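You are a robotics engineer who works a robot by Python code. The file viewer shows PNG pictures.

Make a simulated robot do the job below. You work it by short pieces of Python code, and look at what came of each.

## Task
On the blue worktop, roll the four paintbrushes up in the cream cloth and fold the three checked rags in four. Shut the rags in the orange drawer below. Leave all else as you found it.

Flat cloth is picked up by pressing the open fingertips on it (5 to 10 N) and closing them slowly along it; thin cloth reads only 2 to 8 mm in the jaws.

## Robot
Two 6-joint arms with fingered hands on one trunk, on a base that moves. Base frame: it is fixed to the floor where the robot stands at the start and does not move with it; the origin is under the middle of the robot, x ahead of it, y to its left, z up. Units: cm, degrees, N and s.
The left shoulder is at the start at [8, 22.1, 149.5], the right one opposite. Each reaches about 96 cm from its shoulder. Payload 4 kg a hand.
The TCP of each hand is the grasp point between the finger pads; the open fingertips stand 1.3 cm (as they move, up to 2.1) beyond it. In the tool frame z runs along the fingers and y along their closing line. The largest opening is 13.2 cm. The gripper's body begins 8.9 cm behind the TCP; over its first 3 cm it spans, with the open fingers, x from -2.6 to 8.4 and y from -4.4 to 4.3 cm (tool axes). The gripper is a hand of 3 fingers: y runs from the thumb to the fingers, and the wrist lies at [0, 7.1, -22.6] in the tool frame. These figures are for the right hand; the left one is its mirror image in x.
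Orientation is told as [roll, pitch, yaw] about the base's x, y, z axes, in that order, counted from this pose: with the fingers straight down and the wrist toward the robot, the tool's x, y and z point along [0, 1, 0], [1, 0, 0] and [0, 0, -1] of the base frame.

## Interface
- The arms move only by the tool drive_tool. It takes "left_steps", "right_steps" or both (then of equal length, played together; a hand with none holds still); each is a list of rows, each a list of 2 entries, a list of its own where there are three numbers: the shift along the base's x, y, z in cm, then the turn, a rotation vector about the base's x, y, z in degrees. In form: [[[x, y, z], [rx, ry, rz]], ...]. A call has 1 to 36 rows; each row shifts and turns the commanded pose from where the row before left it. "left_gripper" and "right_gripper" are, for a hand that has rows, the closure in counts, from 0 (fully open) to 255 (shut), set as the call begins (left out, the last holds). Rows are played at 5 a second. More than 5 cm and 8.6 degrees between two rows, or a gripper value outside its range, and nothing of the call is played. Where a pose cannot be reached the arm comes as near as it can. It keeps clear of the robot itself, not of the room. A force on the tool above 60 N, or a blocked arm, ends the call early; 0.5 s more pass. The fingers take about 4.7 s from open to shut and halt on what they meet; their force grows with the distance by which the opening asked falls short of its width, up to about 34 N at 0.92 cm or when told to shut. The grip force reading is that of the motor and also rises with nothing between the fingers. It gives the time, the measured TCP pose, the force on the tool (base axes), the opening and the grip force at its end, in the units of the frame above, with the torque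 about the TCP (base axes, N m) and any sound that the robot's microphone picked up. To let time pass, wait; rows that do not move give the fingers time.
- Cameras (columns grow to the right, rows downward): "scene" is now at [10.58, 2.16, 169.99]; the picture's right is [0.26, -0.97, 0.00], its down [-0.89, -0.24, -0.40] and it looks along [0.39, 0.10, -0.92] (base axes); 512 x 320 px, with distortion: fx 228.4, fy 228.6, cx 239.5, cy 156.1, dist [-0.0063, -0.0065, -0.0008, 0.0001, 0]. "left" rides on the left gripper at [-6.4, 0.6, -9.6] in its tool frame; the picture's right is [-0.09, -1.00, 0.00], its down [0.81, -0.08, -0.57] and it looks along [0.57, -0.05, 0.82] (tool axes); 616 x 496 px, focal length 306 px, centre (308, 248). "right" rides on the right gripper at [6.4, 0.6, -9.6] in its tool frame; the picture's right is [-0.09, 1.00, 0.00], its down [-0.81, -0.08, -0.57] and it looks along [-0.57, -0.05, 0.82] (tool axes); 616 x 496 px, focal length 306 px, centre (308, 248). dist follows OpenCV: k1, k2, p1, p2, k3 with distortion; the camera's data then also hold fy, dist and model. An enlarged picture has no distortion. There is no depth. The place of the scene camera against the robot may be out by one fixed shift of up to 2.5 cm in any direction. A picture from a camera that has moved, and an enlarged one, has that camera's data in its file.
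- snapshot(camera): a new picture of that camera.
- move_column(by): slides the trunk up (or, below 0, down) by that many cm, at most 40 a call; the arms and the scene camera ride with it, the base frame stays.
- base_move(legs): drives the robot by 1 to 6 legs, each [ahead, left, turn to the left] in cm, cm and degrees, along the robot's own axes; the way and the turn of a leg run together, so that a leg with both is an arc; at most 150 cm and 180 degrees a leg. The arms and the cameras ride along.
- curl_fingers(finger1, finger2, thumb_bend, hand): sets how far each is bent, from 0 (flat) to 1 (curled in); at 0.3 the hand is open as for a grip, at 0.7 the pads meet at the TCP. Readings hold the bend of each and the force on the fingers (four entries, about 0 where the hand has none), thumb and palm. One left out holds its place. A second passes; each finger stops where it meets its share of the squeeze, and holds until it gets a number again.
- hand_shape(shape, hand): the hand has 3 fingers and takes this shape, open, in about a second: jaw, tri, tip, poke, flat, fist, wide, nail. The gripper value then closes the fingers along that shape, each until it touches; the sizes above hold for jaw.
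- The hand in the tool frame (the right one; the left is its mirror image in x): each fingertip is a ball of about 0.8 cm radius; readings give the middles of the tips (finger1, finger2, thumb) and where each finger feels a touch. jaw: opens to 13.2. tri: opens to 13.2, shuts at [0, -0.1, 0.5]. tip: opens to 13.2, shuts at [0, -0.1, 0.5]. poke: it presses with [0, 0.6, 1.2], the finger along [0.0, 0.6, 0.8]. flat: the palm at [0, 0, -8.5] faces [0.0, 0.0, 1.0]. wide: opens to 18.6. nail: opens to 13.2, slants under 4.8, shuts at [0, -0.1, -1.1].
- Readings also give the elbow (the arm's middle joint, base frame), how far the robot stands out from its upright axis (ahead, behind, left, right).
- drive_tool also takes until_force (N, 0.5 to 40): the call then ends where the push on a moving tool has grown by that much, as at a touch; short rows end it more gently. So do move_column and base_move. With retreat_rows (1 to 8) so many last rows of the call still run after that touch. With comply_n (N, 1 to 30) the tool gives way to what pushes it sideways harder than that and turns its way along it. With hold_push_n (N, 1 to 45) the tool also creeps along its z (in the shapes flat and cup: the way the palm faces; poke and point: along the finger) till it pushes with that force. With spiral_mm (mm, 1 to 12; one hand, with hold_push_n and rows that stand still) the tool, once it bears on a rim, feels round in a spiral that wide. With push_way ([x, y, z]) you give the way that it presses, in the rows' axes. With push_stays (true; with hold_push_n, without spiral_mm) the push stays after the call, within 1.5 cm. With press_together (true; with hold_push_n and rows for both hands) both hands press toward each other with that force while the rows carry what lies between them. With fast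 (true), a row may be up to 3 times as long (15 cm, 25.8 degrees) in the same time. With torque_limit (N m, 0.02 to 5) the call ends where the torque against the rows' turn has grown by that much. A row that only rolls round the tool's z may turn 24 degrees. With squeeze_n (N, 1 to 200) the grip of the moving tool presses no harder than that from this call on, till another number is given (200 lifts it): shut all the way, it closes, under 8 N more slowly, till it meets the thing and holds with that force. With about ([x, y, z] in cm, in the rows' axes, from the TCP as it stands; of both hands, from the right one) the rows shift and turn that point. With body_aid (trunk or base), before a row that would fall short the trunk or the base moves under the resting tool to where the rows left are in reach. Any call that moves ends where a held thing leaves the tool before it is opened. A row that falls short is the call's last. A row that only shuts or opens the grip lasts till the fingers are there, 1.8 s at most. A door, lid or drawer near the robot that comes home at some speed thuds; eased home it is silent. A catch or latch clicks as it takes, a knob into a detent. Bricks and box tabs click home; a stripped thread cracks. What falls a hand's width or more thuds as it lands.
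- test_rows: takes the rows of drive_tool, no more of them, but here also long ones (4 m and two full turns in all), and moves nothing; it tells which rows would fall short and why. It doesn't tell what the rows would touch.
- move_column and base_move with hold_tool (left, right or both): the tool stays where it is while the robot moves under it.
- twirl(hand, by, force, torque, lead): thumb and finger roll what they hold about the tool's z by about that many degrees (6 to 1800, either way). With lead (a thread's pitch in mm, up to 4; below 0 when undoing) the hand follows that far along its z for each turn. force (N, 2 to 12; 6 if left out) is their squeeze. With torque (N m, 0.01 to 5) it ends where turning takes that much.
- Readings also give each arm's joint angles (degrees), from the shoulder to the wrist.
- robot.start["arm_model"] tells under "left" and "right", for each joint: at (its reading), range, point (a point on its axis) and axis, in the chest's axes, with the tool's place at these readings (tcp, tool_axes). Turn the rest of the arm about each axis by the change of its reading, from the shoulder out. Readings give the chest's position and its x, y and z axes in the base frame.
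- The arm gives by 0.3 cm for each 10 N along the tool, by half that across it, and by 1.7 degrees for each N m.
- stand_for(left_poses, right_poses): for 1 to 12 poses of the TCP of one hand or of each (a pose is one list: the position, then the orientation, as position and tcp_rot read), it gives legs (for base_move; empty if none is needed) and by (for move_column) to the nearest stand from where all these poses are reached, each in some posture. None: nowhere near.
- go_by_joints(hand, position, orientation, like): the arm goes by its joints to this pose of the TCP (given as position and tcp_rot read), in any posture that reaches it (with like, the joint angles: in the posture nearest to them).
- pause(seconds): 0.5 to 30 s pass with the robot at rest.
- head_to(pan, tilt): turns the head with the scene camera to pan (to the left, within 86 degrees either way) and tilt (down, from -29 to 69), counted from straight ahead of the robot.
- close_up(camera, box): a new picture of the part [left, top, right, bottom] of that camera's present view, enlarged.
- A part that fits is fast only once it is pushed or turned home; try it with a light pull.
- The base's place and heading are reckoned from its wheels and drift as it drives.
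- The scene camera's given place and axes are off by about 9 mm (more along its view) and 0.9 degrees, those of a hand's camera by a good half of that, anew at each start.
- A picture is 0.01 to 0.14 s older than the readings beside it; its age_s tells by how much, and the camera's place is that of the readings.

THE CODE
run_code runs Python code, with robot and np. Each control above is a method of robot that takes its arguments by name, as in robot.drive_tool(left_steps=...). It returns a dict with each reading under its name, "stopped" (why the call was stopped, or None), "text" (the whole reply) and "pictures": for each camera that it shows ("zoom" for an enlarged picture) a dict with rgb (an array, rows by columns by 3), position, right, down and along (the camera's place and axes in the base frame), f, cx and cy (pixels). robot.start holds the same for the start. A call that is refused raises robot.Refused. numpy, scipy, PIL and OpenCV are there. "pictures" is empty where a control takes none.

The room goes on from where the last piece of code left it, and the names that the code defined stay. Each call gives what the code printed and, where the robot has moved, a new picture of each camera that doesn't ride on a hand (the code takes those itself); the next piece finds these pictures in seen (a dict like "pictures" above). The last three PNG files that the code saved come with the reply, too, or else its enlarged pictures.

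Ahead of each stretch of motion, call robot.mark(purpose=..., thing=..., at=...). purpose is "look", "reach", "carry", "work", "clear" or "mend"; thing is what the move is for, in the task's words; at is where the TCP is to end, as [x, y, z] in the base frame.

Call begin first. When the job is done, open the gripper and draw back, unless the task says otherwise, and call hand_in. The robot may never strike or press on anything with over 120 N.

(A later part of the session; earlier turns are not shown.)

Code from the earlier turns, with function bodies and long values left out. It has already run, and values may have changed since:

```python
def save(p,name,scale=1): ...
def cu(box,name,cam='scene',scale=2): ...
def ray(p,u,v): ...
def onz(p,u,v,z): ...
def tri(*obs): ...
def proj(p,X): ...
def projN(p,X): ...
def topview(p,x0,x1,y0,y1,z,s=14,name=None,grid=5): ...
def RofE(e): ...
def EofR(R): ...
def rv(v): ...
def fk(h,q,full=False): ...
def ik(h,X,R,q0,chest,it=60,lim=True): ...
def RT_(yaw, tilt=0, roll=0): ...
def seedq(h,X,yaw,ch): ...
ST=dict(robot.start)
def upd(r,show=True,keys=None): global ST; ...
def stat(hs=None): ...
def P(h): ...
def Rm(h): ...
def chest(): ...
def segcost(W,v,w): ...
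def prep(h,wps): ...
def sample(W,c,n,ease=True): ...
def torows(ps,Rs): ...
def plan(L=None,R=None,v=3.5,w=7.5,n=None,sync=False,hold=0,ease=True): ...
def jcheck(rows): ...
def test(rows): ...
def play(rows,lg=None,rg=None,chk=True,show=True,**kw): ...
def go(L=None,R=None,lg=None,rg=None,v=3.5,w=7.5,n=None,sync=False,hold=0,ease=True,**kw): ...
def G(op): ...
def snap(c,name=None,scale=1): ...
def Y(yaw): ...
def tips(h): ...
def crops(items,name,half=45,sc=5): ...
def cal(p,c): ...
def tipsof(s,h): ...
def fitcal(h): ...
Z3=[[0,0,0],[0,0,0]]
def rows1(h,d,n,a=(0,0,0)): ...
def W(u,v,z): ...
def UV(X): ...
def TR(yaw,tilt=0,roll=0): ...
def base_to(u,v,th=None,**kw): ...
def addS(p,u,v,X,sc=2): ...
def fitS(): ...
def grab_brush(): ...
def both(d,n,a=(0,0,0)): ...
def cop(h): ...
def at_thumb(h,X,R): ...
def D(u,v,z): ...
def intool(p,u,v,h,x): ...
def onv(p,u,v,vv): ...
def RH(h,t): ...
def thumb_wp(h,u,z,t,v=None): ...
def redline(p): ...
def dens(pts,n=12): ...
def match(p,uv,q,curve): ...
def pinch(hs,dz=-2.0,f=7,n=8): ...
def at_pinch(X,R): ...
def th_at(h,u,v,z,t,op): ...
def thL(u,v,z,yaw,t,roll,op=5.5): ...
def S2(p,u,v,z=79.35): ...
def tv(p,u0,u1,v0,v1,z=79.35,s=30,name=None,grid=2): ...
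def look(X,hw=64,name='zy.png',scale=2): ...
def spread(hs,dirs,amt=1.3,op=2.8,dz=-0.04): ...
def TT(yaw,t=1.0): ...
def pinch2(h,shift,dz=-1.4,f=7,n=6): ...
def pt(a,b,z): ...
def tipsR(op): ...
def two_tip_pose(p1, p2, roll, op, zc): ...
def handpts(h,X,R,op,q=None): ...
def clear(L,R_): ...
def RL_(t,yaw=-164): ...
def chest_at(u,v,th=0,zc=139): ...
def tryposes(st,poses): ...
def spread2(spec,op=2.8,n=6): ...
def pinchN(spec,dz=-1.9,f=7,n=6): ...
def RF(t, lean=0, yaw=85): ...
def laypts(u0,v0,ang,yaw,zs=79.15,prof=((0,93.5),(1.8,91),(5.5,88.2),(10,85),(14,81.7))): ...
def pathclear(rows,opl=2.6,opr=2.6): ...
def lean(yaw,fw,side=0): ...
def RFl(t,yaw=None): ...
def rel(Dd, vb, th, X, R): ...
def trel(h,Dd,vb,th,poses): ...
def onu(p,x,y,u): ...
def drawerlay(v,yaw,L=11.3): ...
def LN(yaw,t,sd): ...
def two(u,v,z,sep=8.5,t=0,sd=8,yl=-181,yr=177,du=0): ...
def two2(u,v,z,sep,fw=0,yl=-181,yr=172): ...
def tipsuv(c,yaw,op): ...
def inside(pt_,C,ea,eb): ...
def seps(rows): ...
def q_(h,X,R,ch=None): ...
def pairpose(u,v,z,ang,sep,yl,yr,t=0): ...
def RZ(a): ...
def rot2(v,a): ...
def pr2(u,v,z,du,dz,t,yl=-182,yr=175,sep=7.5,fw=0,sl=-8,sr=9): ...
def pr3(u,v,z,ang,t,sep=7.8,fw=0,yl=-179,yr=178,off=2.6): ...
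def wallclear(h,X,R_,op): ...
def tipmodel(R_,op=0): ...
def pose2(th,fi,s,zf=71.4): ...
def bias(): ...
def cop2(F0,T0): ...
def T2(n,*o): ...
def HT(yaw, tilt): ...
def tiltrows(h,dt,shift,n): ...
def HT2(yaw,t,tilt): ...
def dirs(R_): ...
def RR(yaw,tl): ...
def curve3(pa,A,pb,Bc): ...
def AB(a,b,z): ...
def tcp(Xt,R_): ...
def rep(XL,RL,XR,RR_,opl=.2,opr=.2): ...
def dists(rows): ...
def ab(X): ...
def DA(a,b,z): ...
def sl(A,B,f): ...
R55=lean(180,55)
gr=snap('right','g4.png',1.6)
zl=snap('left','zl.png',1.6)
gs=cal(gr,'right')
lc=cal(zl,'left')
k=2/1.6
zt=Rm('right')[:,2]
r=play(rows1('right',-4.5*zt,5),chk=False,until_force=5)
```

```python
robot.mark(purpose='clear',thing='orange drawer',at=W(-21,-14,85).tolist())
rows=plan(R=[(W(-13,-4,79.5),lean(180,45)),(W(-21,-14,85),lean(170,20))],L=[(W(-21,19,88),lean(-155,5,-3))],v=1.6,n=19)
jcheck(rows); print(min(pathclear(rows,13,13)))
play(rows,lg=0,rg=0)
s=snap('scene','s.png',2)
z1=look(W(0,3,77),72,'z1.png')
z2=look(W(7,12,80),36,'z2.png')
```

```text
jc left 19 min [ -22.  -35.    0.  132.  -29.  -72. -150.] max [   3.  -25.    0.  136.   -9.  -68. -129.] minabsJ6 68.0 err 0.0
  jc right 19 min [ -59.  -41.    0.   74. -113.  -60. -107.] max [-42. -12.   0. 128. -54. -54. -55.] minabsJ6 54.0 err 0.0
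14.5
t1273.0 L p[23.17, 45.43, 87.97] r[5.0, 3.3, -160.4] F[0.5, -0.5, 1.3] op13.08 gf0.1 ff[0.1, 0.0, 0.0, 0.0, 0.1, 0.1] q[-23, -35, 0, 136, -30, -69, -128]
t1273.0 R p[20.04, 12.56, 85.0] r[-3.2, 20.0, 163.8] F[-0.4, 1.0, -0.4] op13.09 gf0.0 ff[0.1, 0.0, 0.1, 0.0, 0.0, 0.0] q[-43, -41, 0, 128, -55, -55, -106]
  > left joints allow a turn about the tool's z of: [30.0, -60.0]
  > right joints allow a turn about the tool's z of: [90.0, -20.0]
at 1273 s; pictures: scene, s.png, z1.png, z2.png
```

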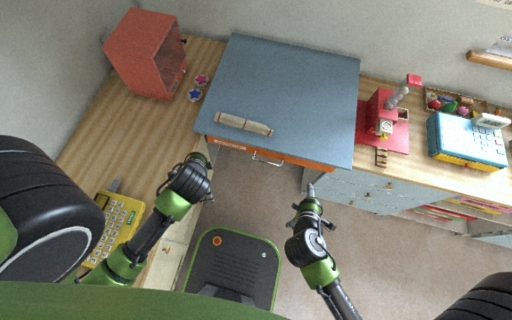

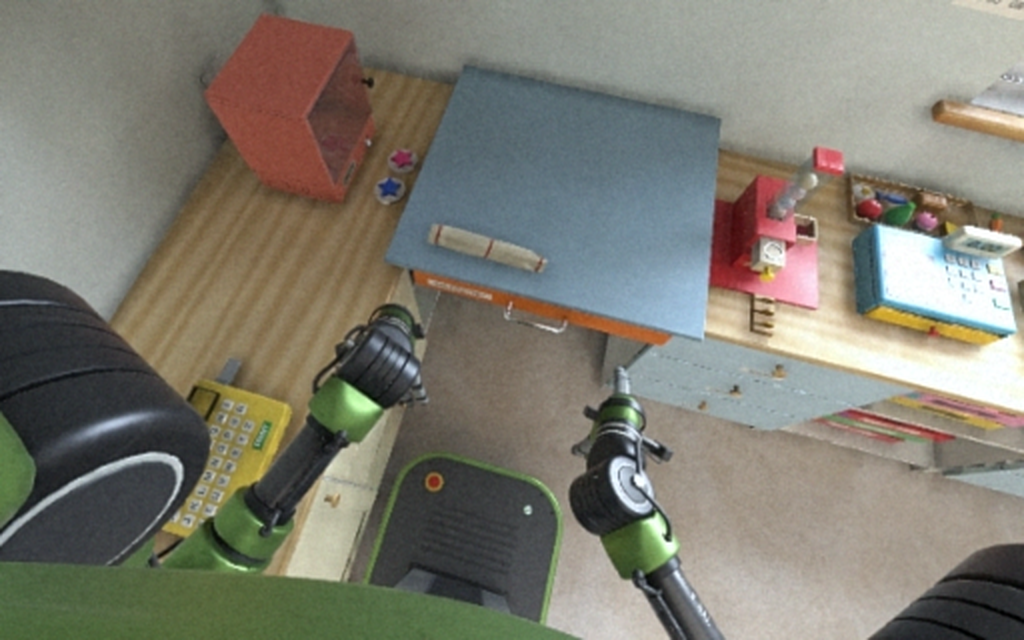

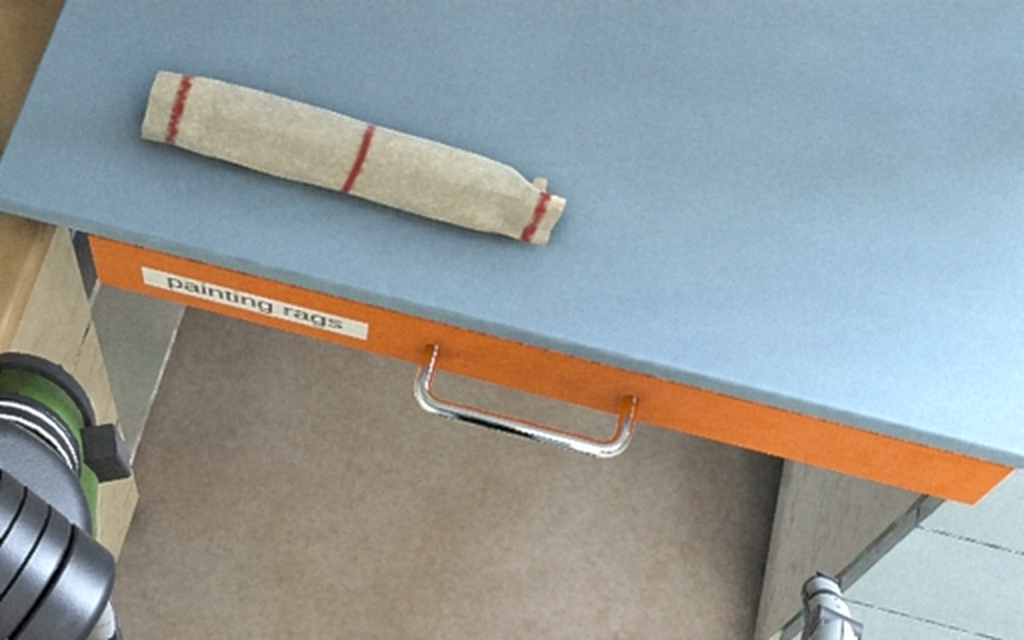

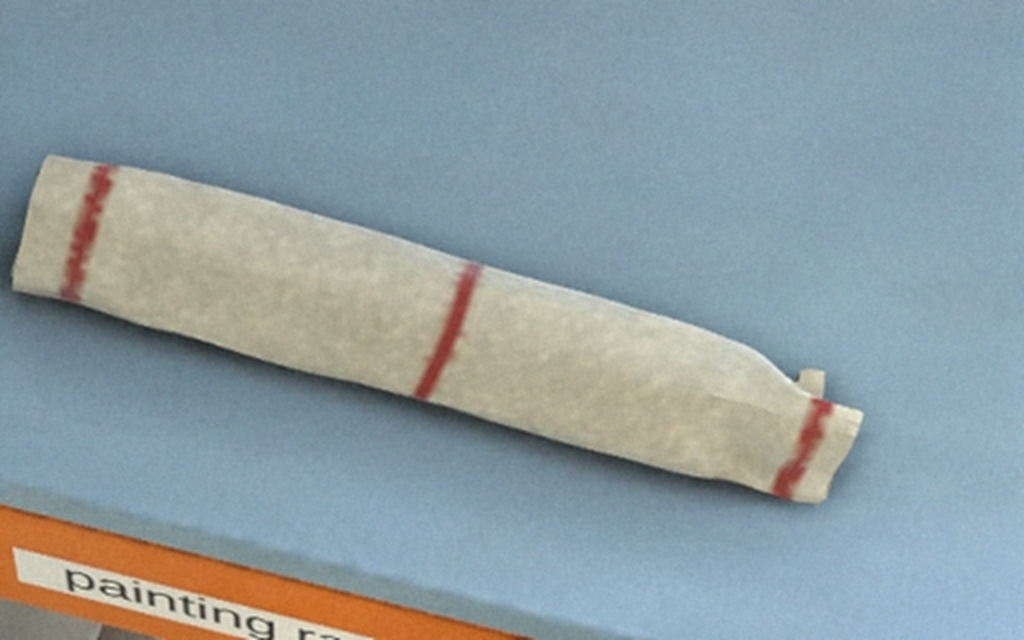

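```python
zc=cal(z1,'scene')
print([UV(onz(zc,x/2,y/2,74.12)) for x,y in ((470,420),(520,433),(570,445))])
save(robot.start['pictures']['scene'],'start.png',2)
s=snap('scene','s.png',2)
```

```text
[array([-4.14,  2.53, 74.12]), array([-4.15, -0.47, 74.12]), array([-4.09, -3.45, 74.12])]
at 1273 s; pictures: start.png, s.png
```

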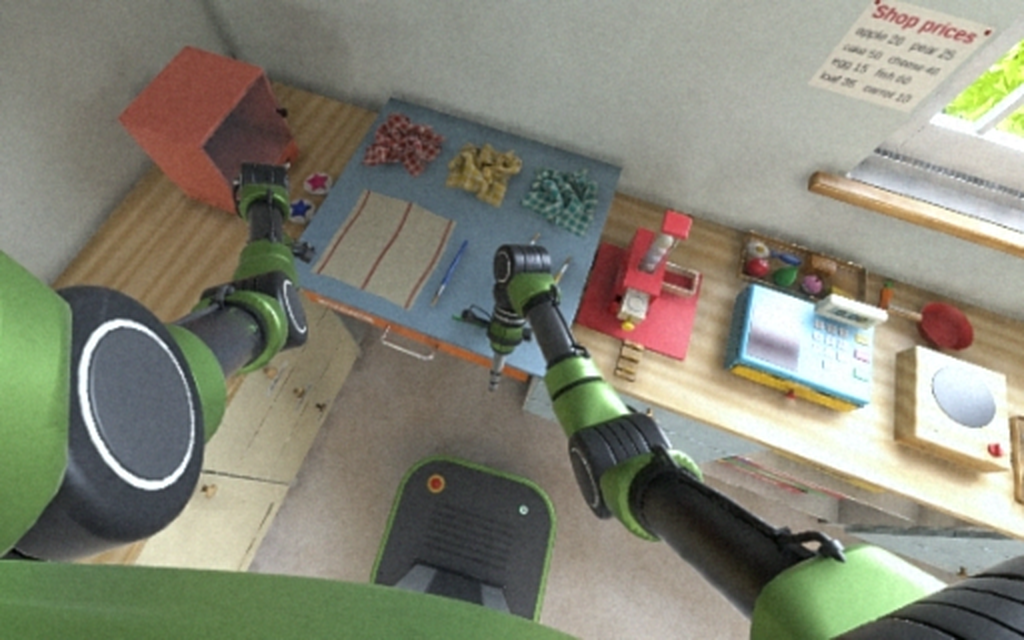

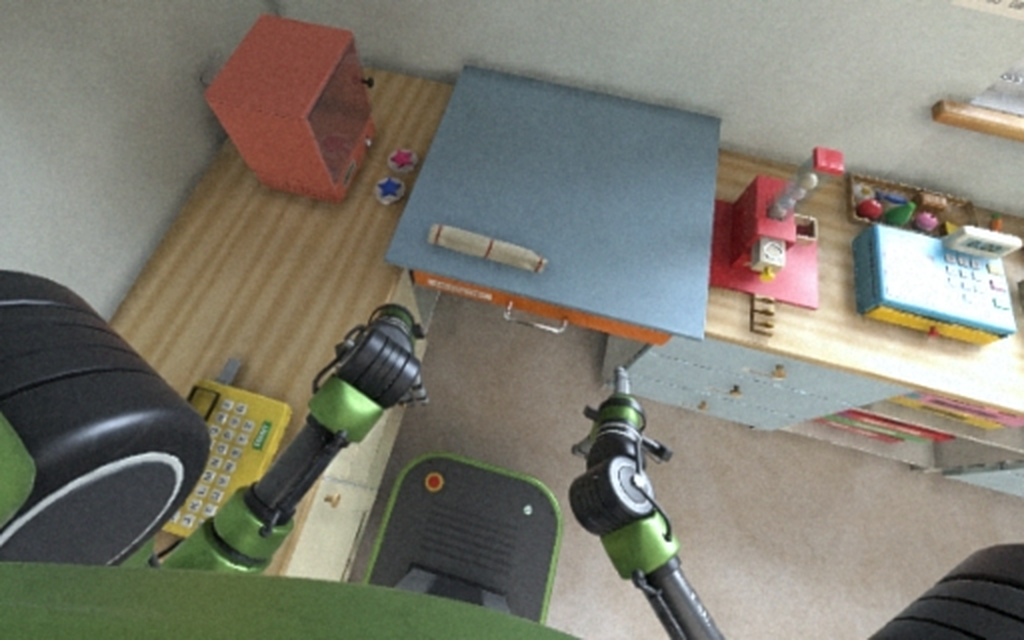

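Request:
hand_in()

```text
Handed in.
```

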